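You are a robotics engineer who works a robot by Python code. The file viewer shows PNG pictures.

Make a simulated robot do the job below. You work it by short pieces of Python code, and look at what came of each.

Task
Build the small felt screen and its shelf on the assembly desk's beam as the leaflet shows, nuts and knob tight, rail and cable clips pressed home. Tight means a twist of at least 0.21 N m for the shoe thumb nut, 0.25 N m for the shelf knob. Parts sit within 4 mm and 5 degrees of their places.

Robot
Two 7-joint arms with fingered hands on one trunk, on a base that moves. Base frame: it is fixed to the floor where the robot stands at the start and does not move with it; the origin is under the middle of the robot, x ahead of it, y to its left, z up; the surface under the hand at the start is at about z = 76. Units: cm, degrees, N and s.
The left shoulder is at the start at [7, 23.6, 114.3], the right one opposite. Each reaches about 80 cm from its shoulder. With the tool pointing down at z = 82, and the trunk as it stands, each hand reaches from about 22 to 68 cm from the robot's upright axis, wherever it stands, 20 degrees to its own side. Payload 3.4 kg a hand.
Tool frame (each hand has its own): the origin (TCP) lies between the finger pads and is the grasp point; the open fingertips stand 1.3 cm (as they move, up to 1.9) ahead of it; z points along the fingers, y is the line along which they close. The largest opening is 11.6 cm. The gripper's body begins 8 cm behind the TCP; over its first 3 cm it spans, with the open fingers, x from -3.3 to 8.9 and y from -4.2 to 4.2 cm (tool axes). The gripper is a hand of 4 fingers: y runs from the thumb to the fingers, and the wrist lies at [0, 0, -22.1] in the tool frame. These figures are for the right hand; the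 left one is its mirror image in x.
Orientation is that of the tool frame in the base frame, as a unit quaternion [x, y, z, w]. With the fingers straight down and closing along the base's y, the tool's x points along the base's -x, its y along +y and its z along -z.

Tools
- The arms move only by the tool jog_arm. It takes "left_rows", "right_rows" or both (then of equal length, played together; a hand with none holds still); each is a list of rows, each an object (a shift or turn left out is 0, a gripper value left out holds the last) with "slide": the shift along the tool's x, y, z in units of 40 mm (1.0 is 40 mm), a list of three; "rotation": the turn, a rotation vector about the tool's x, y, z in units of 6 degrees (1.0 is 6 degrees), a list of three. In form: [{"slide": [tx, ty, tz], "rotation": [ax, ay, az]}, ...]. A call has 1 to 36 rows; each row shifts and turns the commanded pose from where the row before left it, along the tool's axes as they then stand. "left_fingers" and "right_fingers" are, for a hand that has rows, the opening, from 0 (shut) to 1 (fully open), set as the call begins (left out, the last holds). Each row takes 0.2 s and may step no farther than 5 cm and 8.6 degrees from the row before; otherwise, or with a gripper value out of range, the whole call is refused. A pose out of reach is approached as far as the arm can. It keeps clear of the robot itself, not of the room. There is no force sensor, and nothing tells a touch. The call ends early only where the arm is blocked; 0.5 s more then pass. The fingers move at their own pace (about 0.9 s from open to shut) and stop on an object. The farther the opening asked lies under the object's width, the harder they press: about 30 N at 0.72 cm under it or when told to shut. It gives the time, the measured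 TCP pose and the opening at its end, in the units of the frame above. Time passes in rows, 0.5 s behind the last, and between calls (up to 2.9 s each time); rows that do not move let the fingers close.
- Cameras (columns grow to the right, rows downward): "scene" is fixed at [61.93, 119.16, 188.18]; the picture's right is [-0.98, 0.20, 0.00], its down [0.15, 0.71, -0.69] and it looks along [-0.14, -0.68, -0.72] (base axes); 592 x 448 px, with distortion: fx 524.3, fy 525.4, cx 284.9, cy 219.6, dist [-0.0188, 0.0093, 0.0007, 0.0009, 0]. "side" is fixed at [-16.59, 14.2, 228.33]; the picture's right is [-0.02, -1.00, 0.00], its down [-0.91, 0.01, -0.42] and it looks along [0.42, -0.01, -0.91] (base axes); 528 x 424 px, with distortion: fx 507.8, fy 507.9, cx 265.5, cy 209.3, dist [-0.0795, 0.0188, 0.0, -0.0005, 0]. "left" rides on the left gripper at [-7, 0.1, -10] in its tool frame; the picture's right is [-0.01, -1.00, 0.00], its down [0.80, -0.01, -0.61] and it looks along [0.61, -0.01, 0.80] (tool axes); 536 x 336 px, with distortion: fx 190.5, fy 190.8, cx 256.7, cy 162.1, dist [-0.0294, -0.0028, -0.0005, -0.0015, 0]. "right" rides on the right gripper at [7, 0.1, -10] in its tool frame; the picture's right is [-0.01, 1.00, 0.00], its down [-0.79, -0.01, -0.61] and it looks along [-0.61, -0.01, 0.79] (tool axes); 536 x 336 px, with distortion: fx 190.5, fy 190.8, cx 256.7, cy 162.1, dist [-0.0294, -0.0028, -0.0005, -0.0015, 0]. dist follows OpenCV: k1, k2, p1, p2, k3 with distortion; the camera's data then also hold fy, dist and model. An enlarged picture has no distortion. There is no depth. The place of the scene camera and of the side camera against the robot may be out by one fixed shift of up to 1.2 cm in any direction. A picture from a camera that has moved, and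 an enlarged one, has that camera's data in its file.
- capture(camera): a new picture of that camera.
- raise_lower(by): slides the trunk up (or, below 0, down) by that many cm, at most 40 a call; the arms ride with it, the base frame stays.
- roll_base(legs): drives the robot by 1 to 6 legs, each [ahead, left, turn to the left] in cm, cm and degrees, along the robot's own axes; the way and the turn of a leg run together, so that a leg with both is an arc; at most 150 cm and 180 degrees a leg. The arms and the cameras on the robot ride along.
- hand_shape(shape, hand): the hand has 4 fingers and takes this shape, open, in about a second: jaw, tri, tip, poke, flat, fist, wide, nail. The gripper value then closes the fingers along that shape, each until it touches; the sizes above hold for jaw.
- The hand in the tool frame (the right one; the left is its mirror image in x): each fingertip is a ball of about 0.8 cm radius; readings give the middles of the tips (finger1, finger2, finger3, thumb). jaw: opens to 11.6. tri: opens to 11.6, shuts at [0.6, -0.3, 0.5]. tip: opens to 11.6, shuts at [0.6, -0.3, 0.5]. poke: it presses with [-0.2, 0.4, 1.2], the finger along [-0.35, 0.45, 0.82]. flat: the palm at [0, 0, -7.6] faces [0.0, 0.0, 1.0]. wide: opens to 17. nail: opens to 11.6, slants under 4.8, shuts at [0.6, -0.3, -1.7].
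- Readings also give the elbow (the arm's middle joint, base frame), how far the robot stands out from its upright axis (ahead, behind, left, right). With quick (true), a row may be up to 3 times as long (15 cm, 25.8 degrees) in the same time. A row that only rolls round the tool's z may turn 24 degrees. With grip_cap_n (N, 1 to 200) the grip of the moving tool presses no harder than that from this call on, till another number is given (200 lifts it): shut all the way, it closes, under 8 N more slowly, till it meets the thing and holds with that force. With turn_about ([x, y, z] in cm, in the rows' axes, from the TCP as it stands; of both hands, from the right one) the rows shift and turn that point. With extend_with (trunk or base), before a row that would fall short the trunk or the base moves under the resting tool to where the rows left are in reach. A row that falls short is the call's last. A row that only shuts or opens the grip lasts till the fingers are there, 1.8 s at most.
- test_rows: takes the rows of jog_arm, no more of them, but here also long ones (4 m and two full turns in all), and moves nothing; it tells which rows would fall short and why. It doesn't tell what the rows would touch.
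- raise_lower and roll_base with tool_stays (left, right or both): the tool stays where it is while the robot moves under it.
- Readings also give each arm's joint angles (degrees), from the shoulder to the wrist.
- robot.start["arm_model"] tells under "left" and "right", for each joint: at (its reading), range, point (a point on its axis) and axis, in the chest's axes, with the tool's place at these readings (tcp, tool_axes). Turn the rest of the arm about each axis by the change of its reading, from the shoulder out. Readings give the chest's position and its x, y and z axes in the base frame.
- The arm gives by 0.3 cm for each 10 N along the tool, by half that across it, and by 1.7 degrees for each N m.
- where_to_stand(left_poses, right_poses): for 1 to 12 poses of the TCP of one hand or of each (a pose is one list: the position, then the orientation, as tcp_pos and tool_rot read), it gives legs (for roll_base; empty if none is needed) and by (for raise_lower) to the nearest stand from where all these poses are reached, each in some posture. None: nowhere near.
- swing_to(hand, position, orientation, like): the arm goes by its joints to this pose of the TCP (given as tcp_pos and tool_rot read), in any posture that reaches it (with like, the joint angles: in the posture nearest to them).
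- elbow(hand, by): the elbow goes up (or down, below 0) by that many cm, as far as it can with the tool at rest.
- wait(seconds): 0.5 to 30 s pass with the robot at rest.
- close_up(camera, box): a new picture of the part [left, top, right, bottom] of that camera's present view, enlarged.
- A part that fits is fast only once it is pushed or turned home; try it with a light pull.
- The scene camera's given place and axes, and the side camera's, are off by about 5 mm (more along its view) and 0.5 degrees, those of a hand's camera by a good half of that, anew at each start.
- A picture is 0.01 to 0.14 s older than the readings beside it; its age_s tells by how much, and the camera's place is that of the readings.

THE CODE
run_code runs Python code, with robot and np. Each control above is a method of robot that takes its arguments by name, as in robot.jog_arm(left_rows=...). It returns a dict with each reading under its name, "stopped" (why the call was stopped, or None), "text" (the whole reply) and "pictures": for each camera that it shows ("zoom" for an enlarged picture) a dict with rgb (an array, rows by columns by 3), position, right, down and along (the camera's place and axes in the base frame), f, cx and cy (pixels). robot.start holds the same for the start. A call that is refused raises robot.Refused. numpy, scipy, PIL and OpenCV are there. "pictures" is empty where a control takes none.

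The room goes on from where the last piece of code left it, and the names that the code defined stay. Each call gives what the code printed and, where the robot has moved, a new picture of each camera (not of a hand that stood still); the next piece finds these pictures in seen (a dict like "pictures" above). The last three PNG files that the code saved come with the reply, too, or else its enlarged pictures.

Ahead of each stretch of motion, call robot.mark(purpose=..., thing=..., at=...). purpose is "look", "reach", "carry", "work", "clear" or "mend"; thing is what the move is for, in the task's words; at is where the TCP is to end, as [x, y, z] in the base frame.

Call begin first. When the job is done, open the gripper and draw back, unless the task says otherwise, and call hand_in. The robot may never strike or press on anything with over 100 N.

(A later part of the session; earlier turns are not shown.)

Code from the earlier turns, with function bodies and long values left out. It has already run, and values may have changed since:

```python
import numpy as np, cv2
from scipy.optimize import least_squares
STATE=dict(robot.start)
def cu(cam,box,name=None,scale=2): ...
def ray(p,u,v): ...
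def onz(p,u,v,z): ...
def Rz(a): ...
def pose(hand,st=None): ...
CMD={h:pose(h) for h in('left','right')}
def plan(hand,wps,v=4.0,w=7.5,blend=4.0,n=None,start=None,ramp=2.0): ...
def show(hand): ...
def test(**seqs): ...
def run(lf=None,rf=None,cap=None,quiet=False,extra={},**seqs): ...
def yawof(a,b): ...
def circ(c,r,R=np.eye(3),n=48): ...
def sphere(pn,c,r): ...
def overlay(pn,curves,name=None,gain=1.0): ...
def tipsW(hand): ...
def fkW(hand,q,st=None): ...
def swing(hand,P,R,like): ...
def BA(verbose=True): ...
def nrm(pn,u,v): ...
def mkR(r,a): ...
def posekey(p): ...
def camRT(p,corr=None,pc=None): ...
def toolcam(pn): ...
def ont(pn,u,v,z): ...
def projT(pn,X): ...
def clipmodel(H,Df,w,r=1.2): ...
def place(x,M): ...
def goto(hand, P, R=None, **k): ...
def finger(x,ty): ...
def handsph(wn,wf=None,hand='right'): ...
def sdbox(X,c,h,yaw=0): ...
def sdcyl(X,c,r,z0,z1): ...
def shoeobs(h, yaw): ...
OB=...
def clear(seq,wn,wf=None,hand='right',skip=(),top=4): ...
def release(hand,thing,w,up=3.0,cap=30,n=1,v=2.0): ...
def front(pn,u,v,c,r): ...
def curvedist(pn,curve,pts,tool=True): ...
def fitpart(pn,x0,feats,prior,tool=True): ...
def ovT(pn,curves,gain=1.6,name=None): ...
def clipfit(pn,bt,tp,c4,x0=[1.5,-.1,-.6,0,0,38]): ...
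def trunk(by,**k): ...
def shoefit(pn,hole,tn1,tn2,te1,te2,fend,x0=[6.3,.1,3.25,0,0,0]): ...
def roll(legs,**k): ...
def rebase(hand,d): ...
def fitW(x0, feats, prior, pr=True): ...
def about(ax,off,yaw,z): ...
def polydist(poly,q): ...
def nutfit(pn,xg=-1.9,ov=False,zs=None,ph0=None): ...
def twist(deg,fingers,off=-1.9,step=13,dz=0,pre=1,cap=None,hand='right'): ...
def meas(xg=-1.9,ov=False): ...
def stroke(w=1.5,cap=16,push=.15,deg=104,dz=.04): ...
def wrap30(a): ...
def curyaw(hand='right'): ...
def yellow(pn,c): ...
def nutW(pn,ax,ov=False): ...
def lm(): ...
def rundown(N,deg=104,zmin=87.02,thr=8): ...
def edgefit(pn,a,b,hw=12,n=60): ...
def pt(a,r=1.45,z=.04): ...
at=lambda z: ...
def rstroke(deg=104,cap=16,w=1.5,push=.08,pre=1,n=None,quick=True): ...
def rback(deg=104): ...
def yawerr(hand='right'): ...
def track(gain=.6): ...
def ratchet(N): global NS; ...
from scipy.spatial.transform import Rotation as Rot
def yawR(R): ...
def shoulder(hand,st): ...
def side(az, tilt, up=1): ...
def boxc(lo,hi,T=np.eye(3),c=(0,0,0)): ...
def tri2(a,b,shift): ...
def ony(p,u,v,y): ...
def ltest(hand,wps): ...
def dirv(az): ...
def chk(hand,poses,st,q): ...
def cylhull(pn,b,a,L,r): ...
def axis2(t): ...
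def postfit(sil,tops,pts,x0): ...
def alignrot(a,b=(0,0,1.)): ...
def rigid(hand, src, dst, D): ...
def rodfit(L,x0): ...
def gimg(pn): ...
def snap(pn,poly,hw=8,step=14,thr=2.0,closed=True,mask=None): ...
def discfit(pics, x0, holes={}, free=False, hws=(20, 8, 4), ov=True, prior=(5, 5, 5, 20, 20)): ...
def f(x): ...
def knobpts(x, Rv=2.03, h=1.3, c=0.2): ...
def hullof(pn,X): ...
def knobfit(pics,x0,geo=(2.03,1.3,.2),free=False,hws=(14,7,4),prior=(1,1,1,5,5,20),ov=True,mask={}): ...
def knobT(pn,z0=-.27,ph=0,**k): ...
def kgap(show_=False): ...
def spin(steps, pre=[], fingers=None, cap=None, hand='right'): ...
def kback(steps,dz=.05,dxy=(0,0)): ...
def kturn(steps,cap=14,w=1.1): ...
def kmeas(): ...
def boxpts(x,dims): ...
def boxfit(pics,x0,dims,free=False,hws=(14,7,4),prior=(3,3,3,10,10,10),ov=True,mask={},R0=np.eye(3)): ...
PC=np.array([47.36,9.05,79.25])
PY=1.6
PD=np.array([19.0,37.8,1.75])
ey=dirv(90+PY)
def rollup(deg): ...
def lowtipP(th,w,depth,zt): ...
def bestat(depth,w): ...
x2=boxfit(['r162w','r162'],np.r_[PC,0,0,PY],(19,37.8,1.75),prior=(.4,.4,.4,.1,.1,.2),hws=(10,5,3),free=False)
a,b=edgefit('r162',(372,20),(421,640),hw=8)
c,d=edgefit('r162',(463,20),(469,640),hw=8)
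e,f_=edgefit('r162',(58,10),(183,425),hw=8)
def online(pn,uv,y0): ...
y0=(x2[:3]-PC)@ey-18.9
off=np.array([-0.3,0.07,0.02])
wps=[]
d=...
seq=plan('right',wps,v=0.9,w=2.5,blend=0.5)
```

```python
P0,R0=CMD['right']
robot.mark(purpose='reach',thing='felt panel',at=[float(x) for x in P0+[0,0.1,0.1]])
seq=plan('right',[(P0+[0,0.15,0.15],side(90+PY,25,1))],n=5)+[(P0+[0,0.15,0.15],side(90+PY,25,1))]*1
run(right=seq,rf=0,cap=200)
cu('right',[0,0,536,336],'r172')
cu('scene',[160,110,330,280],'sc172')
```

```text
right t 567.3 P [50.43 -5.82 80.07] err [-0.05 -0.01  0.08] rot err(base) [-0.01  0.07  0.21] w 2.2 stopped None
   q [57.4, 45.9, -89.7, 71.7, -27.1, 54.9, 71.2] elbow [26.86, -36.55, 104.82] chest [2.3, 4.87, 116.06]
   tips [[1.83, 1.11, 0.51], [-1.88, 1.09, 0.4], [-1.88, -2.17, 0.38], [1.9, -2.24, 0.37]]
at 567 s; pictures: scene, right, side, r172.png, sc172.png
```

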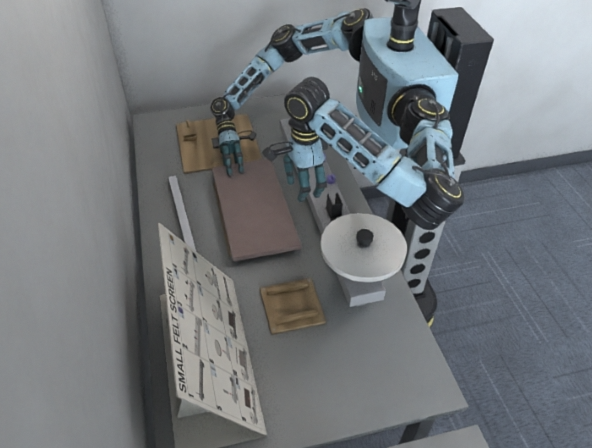

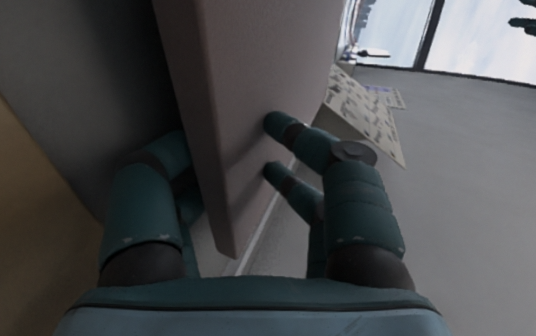

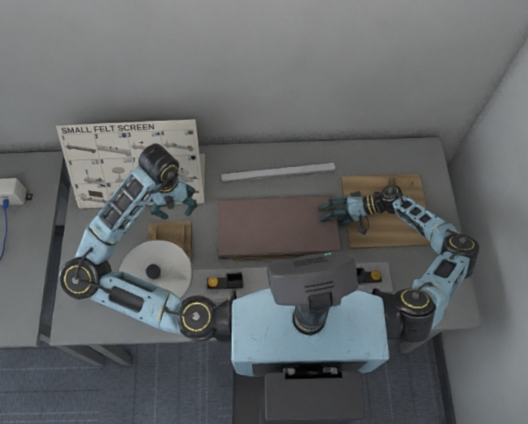

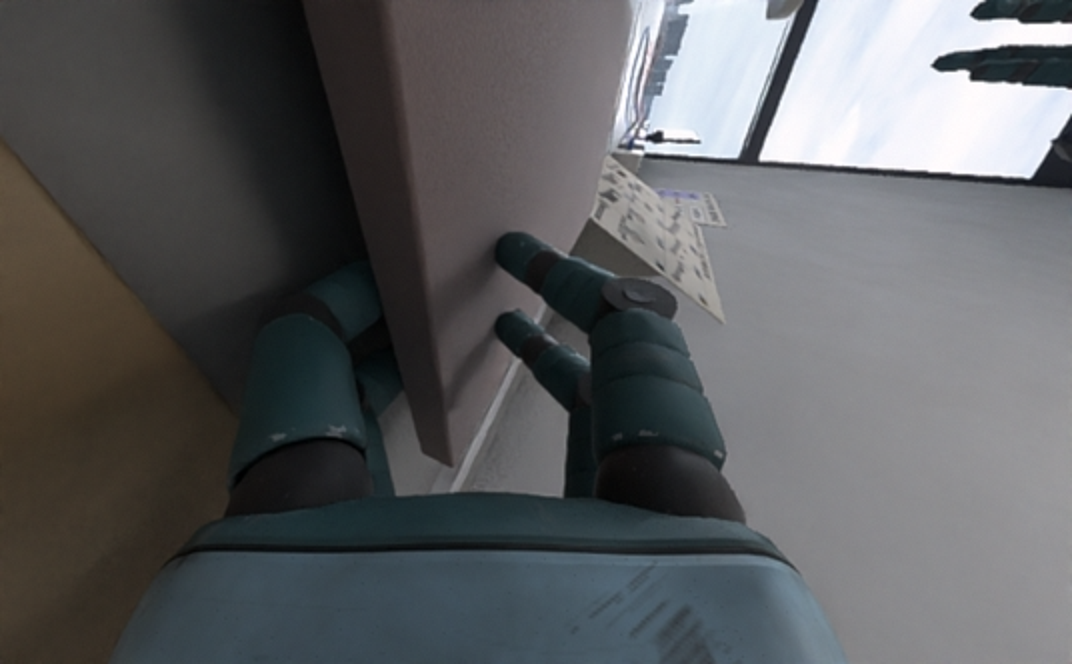

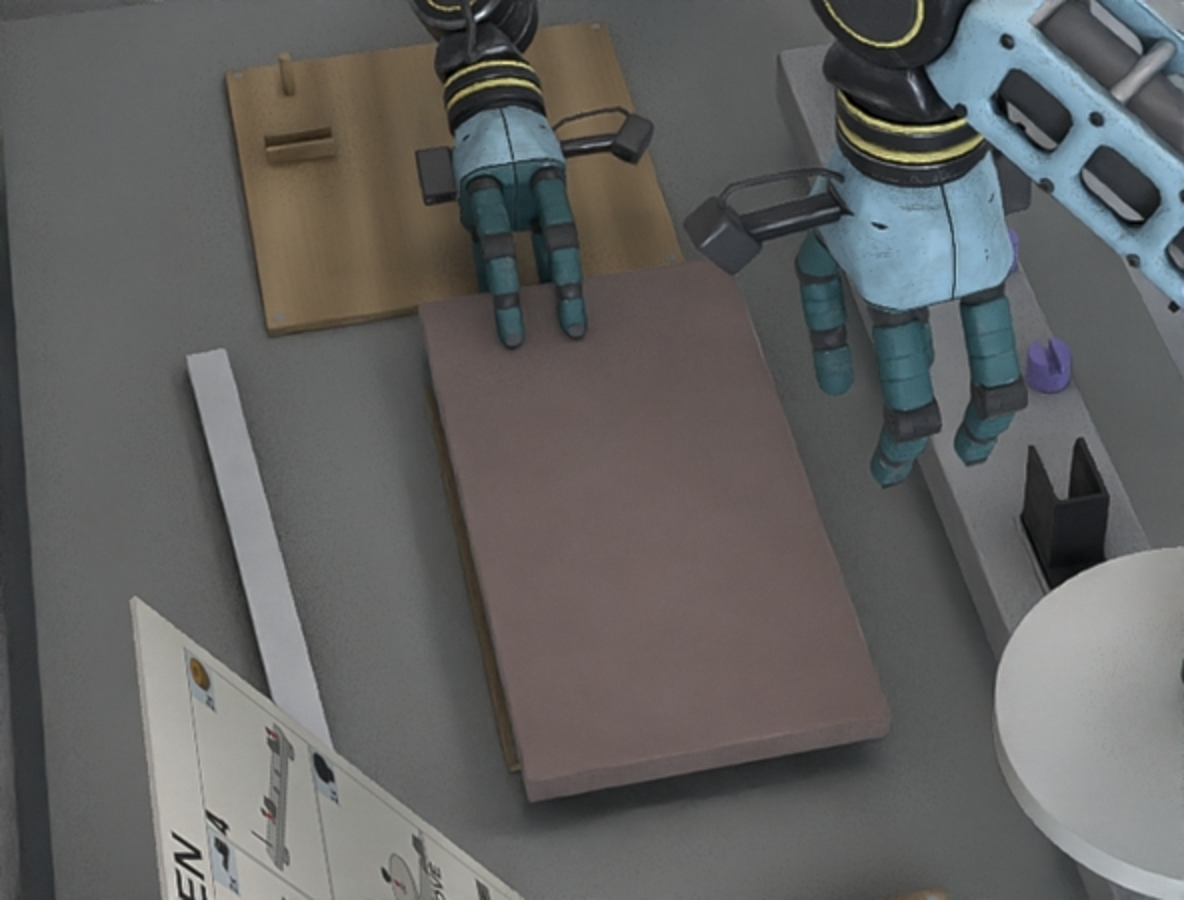

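```python
P0,R0=CMD['right']
wps=[(P0+[0,0.0,1.3],side(90+PY,17,1)),(P0+[0,0.0,3.0],side(90+PY,7,1)),(P0+[0,0.0,3.9],side(90+PY,0,1))]
seq=plan('right',wps,v=1.0,w=4,blend=0.5)
print(len(seq)); print(clear(seq,2.0,skip=('panel',)))
r=test(right=seq)
robot.mark(purpose='carry',thing='felt panel',at=[float(x) for x in wps[-1][0]])
run(right=seq)
cu('right',[0,0,536,336],'r173')
cu('scene',[160,110,330,280],'sc173')
```

```text
9
[('pplate', 0.71), ('table', 0.83), ('tray', 0.91), ('rack', 4.44)]
every row is in reach
right fingertips at the last pose, as now bent (base frame): [[48.6, -5.4, 85.0], [52.4, -5.4, 84.9], [52.4, -5.4, 81.7], [48.6, -5.5, 81.7]]
right t 569.8 P [50.6  -5.86 83.88] err [ 0.12 -0.05 -0.01] rot err(base) [-0.16 -0.16  0.02] w 2.15 stopped None
   q [46.9, 39.1, -78.3, 56.5, -10.5, 74.8, 57.0] elbow [26.3, -34.08, 100.51] chest [2.35, 4.88, 116.06]
   tips [[1.91, 1.24, 0.62], [-1.88, 1.15, 0.62], [-1.95, -1.41, 0.02], [1.82, -1.47, 0.04]]
at 570 s; pictures: scene, right, side, r173.png, sc173.png
```

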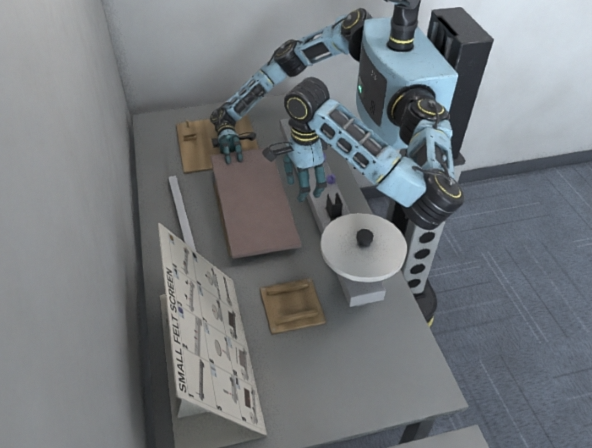

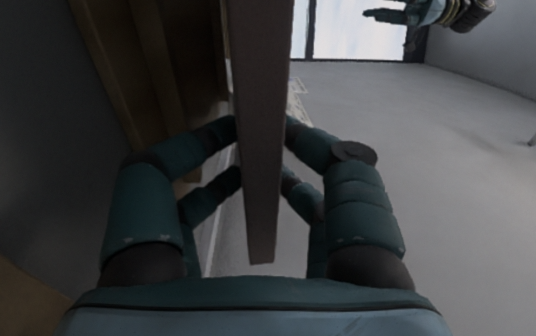

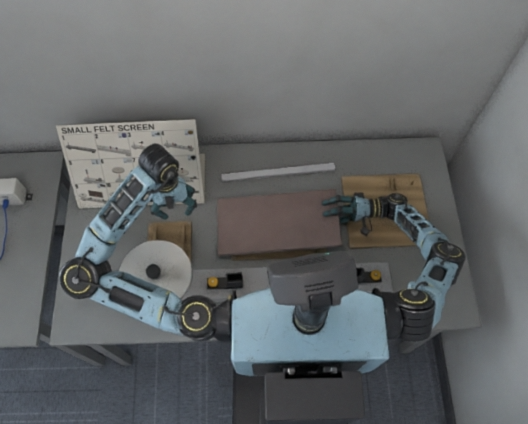

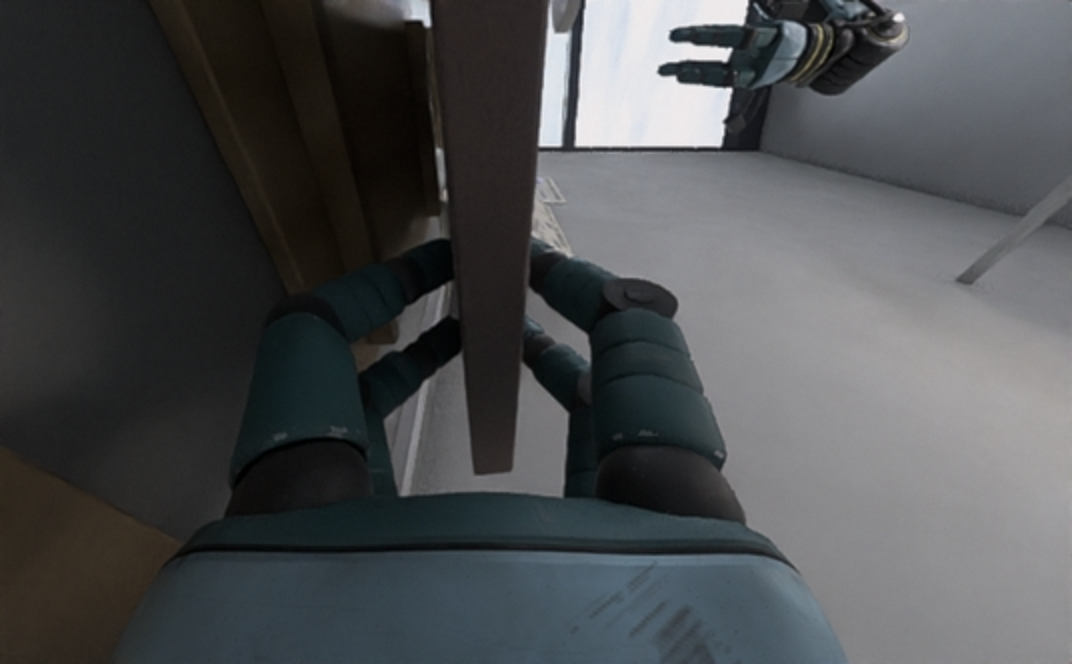

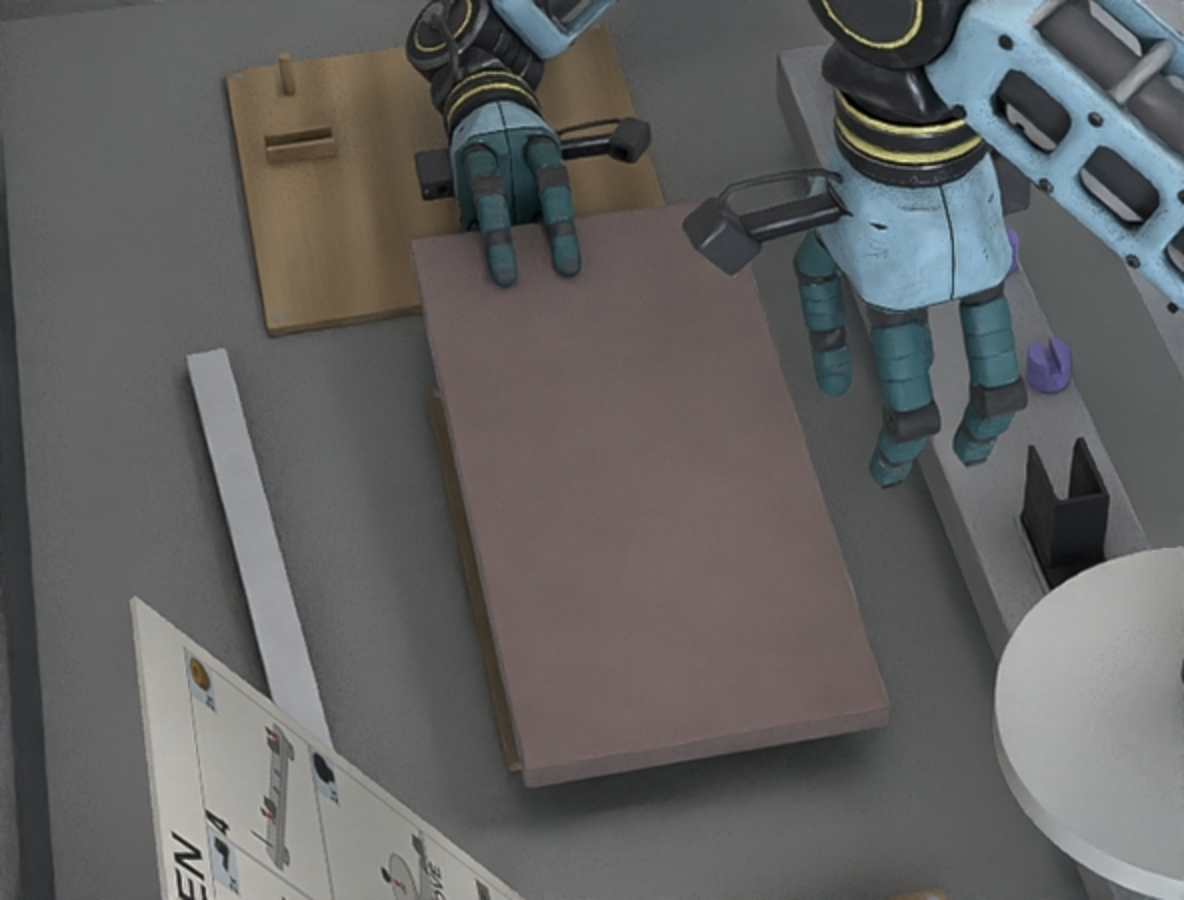

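```python
cu('side',[205,170,365,290],'sd173')
print(PD,PC)
x=boxfit(['sc173','sd173'],np.r_[47.36,8.9,82.2,-6,0,1.6],PD,hws=(25,14,7,4))
```

```text
[19.   37.8   1.75] [47.36  9.05 79.25]
box [47.41  9.37 82.16 -6.16 -0.63  1.75 19.   37.8   1.75] {'sc173': (132, 0.47), 'sd173': (144, 0.48)}
at 570 s; pictures: sd173.png, ov_sc173.png, ov_sd173.png
```

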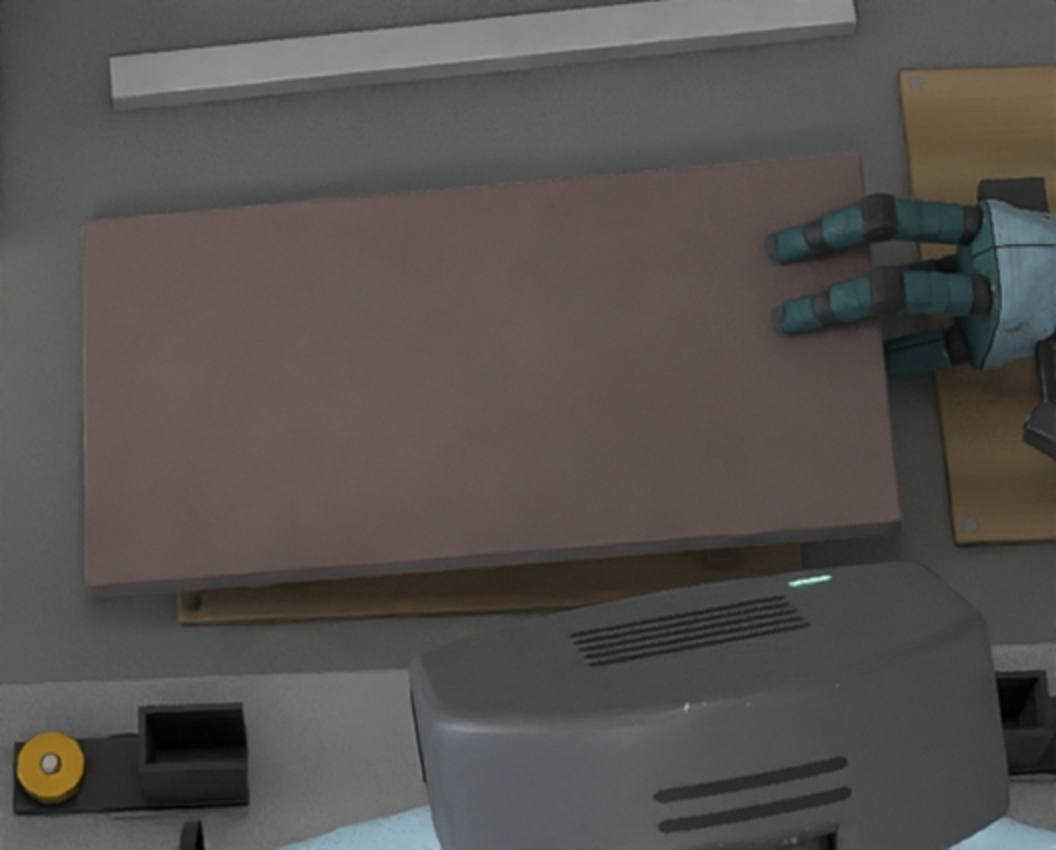

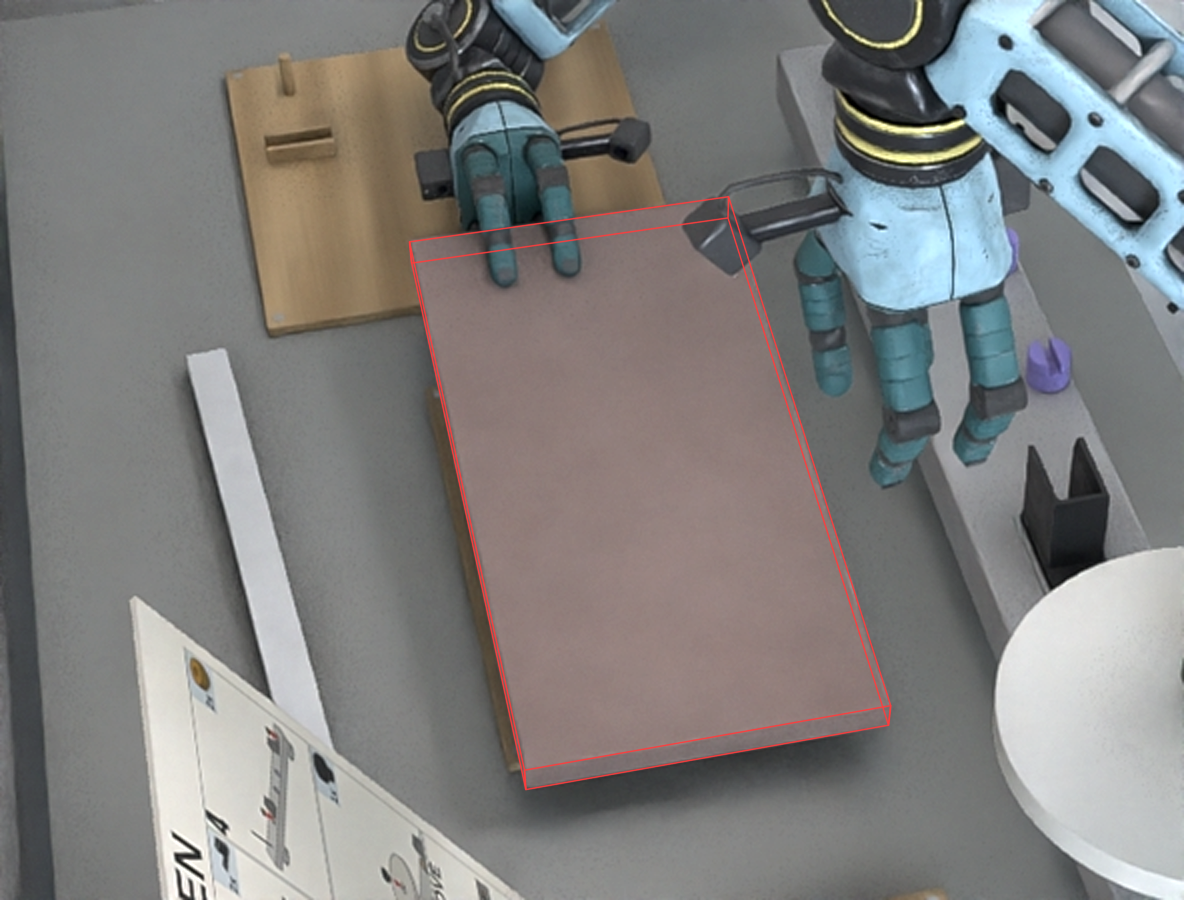

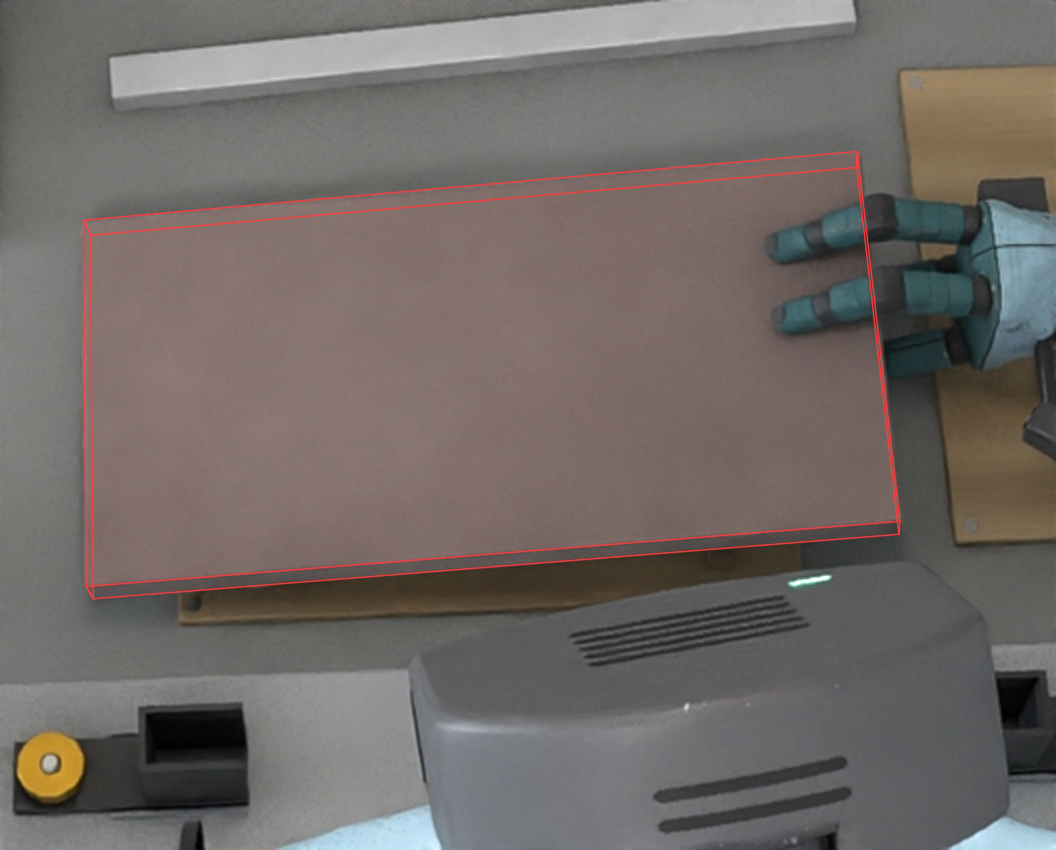

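```python
Pm,Rm=pose('right'); Rp=Rot.from_rotvec(np.radians(x[3:6])).as_matrix()
Tp=(Rm.T@(x[:3]-Pm),Rm.T@Rp); print(Tp)
def panelpts(Tp,dims=PD,n=(8,14,2)):
    g=np.array([[i,j,k] for i in np.linspace(-.5,.5,n[0]) for j in np.linspace(-.5,.5,n[1]) for k in np.linspace(-.5,.5,n[2])])*dims
    return g@Tp[1].T+Tp[0]
def clearp(seq,pts,skip=('panel',),top=5):
    out={}
    for P,R in seq:
        X=P+pts@R.T
        for k,f in OB.items():
            if k not in skip: out[k]=min(out.get(k,99),float(f(X).min()))
    return [(k,round(v,2)) for k,v in sorted(out.items(),key=lambda a:a[1])[:top]]
RS=side(90+PY,0,1)
wps=[(np.array([50,-6.3,90.5]),rollup(12)@RS),(np.array([46,-8.5,100]),rollup(50)@RS),(np.array([37,-11,106]),rollup(90)@RS)]
seq=plan('right',wps,v=2.2,w=6.0,blend=5,ramp=3)
print(len(seq)); print(clear(seq,2.0,skip=('panel',))); print(clearp(seq,panelpts(Tp)))
r=test(right=seq)
st=np.r_[STATE['robot x, y, heading'],STATE['chest position'][2]]
chk('right',seq[::3]+[seq[-1],(np.array([28,-11.2,106]),rollup(90)@RS),(np.array([28,-11.2,103]),rollup(90)@RS),(np.array([28,-11.2,98]),rollup(90)@RS)],st,np.array(STATE['right_joint angles']))
```

```text
(array([ 2.76, -1.67, 15.32]), array([[-1.  ,  0.  ,  0.01],
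       [ 0.01, -0.1 ,  0.99],
       [ 0.  ,  0.99,  0.1 ]]))
19
[('tray', 1.66), ('table', 2.46), ('pplate', 3.76), ('rack', 4.67)]
[('pplate', 3.25), ('table', 3.54), ('beam', 5.9), ('sh2', 7.09), ('nut2', 7.4)]
every row is in reach
right fingertips at the last pose, as now bent (base frame): [[35.7, -10.5, 104.1], [35.7, -10.5, 107.9], [38.3, -11.0, 107.9], [38.5, -11.0, 104.2]]
    [50.5 -5.8 84.3] e 0.00 m 39 [ 42.  37. -68.  55. -19.  76.  61.] elbow [ 25. -33. 100.]
    [50.  -6.2 89.3] e 0.00 m 44 [ 42.  45. -65.  70. -19.  71.  58.] elbow [ 24. -36. 101.]
    [48.4 -7.2 94.4] e 0.00 m 48 [ 41.  54. -61.  83. -19.  67.  46.] elbow [ 22. -39. 103.]
    [46.4 -8.2 98.8] e 0.00 m 50 [ 39.  62. -56.  94. -18.  65.  33.] elbow [ 20. -42. 106.]
    [ 43.   -9.3 102. ] e 0.00 m 39 [ 34.  71. -50. 105. -14.  62.  16.] elbow [ 16. -44. 108.]
    [ 39.  -10.4 104.7] e 0.00 m 28 [ 24.  82. -42. 116.  -7.  61.  -5.] elbow [ 13. -46. 112.]
    [ 37. -11. 106.] e 0.00 m 24 [ 21.  89. -40. 120.  -1.  61. -18.] elbow [ 12. -46. 115.]
    [ 37. -11. 106.] e 0.00 m 24 [ 21.  89. -40. 120.  -1.  61. -18.] elbow [ 12. -46. 115.]
    [ 28.  -11.2 106. ] e 0.00 m 7 [ 27. 111. -59. 137.  11.  63. -39.] elbow [  7. -45. 123.]
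    [ 28.  -11.2 103. ] e 0.00 m 10 [ 26. 106. -63. 134.   7.  62. -41.] elbow [  8. -46. 121.]
    [ 28.  -11.2  98. ] e 0.00 m 16 [ 13.  99. -57. 128.   4.  61. -47.] elbow [ 10. -46. 118.]
at 570 s; pictures: scene, side
```

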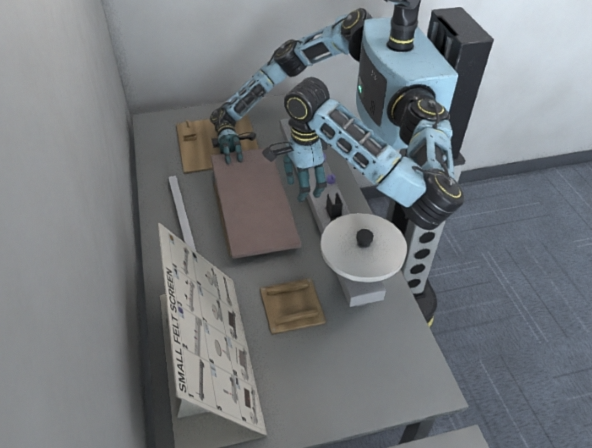

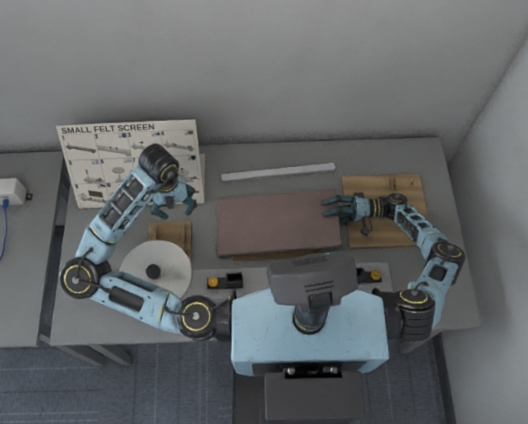

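```python
wps=[(np.array([50,-6.3,90.5]),rollup(12)@RS),(np.array([46,-8.5,99.5]),rollup(50)@RS),(np.array([36,-11,105]),rollup(90)@RS)]
seq=plan('right',wps,v=2.2,w=6.0,blend=5,ramp=3)
print(clearp(seq,panelpts(Tp)))
robot.mark(purpose='carry',thing='felt panel',at=[float(x) for x in wps[-1][0]])
run(right=seq)
cu('left',[0,0,536,336],'l174')
cu('scene',[220,80,390,250],'sc174')
cu('side',[205,170,385,305],'sd174')
```

```text
[('pplate', 3.25), ('table', 3.54), ('beam', 5.9), ('sh2', 6.05), ('nut2', 6.52)]
right t 574.3 P [ 35.94 -11.13 105.04] err [-0.06 -0.13  0.04] rot err(base) [ 0.11  0.12 -0.22] w 2.11 stopped None
   q [32.1, 92.4, -54.6, 122.7, 1.0, 60.5, -23.1] elbow [11.12, -46.34, 115.95] chest [2.26, 4.82, 116.06]
   tips [[1.95, 0.74, 0.26], [-1.91, 0.76, 0.29], [-1.91, -2.01, 0.52], [1.79, -1.94, 0.46]]
at 574 s; pictures: scene, right, side, l174.png, sc174.png, sd174.png
```

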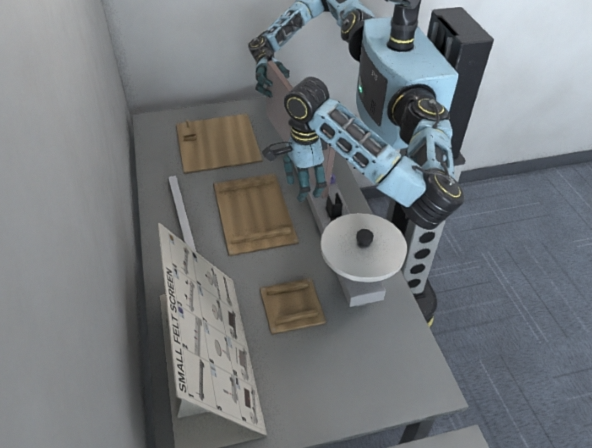

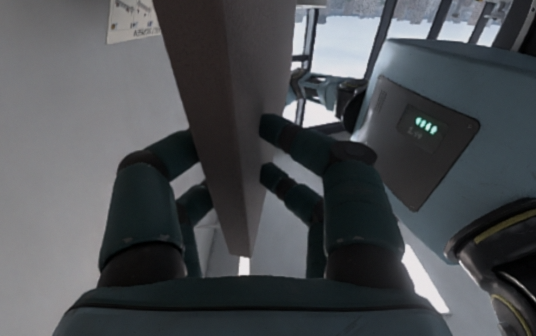

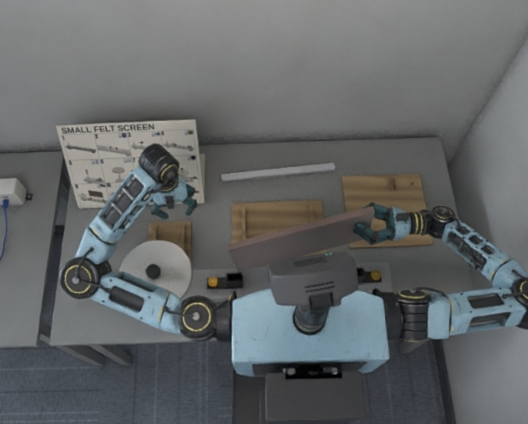

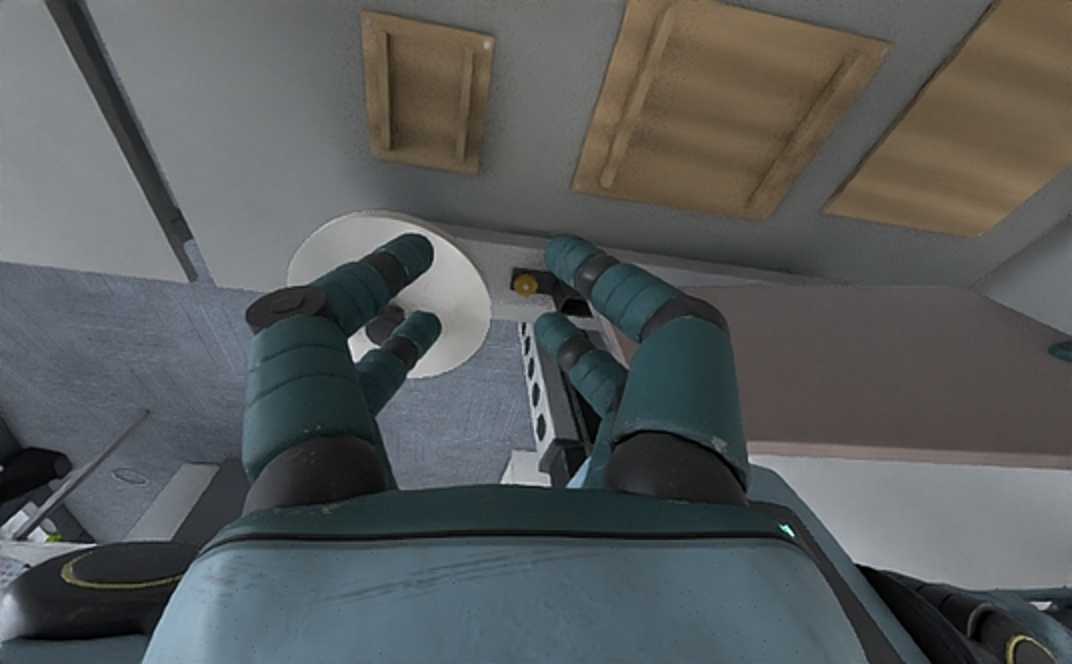

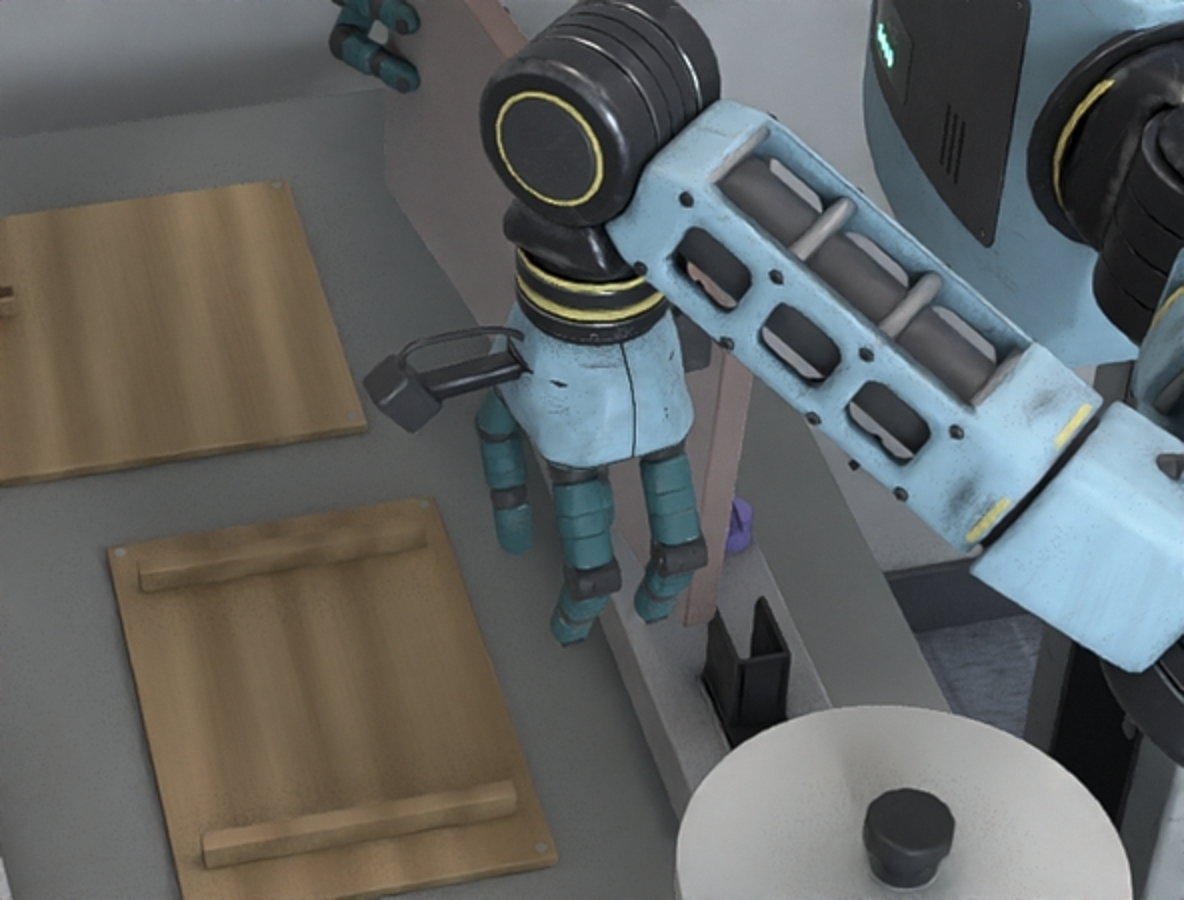

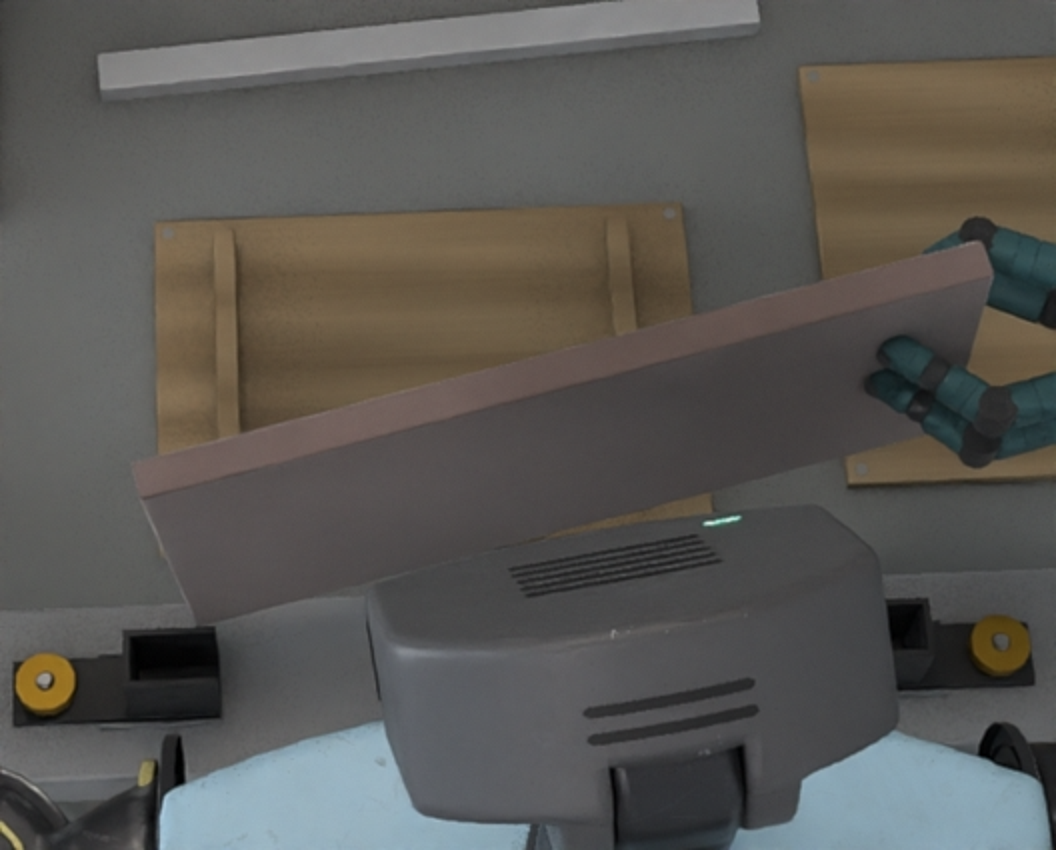

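```python
R0u=rollup(90)@Rz(PY)   # panel axes when upright: x up, y long, z toward -x
Pm,Rm=pose('right')
# first guess from corners in the side picture
print(onz('sd174',(133,465),111.3) if True else 0, onz('sd174',(975,242),111.3), onz('sd174',(197,622),92.3))
x=boxfit(['sd174'],np.r_[33.3,3.7,101.7,-1,0,11],PD,hws=(30,14,7,4),R0=R0u,prior=(3,3,.5,10,3,10))
```

```text
Traceback (most recent call last):
  File "code191", line 4, in <module>
    print(onz('sd174',(133,465),111.3) if True else 0, onz('sd174',(975,242),111.3), onz('sd174',(197,622),92.3))
          ~~~^^^^^^^^^^^^^^^^^^^^^^^^^
TypeError: onz() missing 1 required positional argument: 'z'
at 574 s; pictures: none, as the robot has not moved
```

```python
x=boxfit(['sd174'],np.r_[33.3,3.7,101.7,-1,0,11],PD,hws=(30,14,7,4),R0=R0u,prior=(3,3,.5,10,3,10))
```

```text
box [ 33.43   3.62 101.21  -4.66  -0.82  11.5   19.    37.8    1.75] {'sd174': (133, 0.41)}
at 574 s; pictures: ov_sd174.png
```

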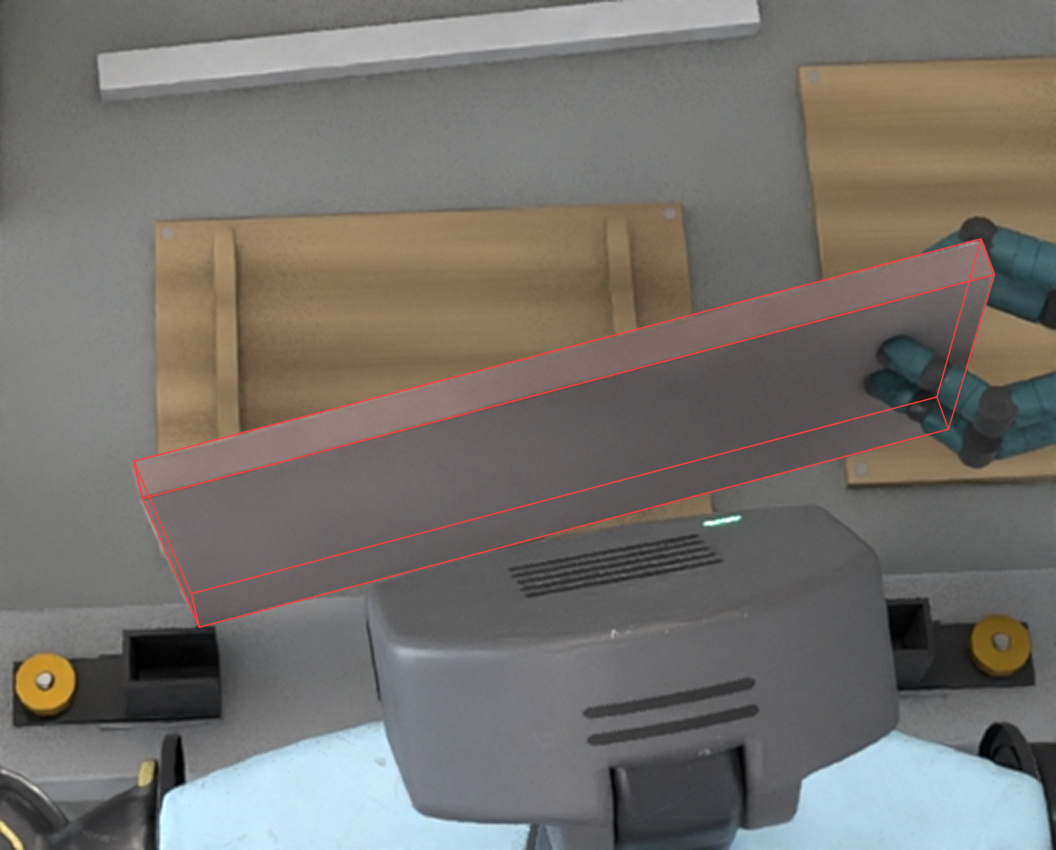

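```python
def felt(g):
    R_,G_,B_=g[...,0],g[...,1],g[...,2]
    return ((R_-G_)/(R_+1)>.055)&((G_-B_)/(G_+1)<.11)&((R_-G_)/(R_+1)<.33)
def boxfit2(pics,x0,dims,R0,hws=(14,7,4),prior=(3,3,3,10,10,10),ov=(),free=False,wt={},test=felt):
    x=np.r_[x0,dims]; G={pn:cv2.GaussianBlur(gimg(pn),(0,0),1.5) for pn in pics}; F={pn:test(G[pn]) for pn in pics}
    def H(pn,y):
        c=np.array([[i,j,k] for i in(-.5,.5) for j in(-.5,.5) for k in(-.5,.5)])*y[6:]; return hullof(pn,c@(Rot.from_rotvec(np.radians(y[3:6])).as_matrix()@R0).T+y[:3])
    for hw in hws:
        Q={}
        for pn in pics:
            h=H(pn,x); q=snap(pn,h,hw,step=12); e=np.roll(h,-1,0)-h; n=np.stack([e[:,1],-e[:,0]],1); n/=np.linalg.norm(n,axis=1)[:,None]
            if len(q):
                k=((q[:,None,:]-h[None])*n[None]).sum(2).argmax(1); ok=np.ones(len(q),bool); Hh,W=F[pn].shape
                for d in(5,8):
                    a=np.round(q-n[k]*d).astype(int); ok&=F[pn][a[:,1].clip(0,Hh-1),a[:,0].clip(0,W-1)]
                a=np.round(q+n[k]*6).astype(int); ok&=~F[pn][a[:,1].clip(0,Hh-1),a[:,0].clip(0,W-1)]
                q=q[ok]
            Q[pn]=q
        def f(y): return np.concatenate([polydist(H(pn,y),Q[pn])/3*wt.get(pn,1) for pn in pics if len(Q[pn])]+[(y[:6]-x0)/np.array(prior),(y[6:]-np.array(dims))/(.3 if free else .002)])
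        x=least_squares(f,x,loss='cauchy' if hw==hws[-1] else 'soft_l1',f_scale=.5).x
    print('box',x.round(2),{pn:(len(Q[pn]),round(float(np.median(np.abs(polydist(H(pn,x),Q[pn])))),2)) for pn in pics if len(Q[pn])})
    for pn in ov:
        overlay(pn,[boxc(-x[6:]/2,x[6:]/2,Rot.from_rotvec(np.radians(x[3:6])).as_matrix()@R0,x[:3])],gain=1.3)
    return x
cu('scene',[230,50,370,220],'sc174b')
x=boxfit2(['sd174','sc174b','l174'],np.r_[33.3,3.7,101.7,-2,0,11.5],PD,R0u,hws=(25,14,7,4),ov=['sd174','sc174b','l174'],wt={'l174':.5})
```

```text
box [ 33.47   3.61 101.1   -4.64  -0.75  11.53  19.    37.8    1.75] {'sd174': (85, 0.37), 'sc174b': (32, 0.84), 'l174': (32, 1.15)}
at 574 s; pictures: ov_sd174.png, ov_sc174b.png, ov_l174.png
```

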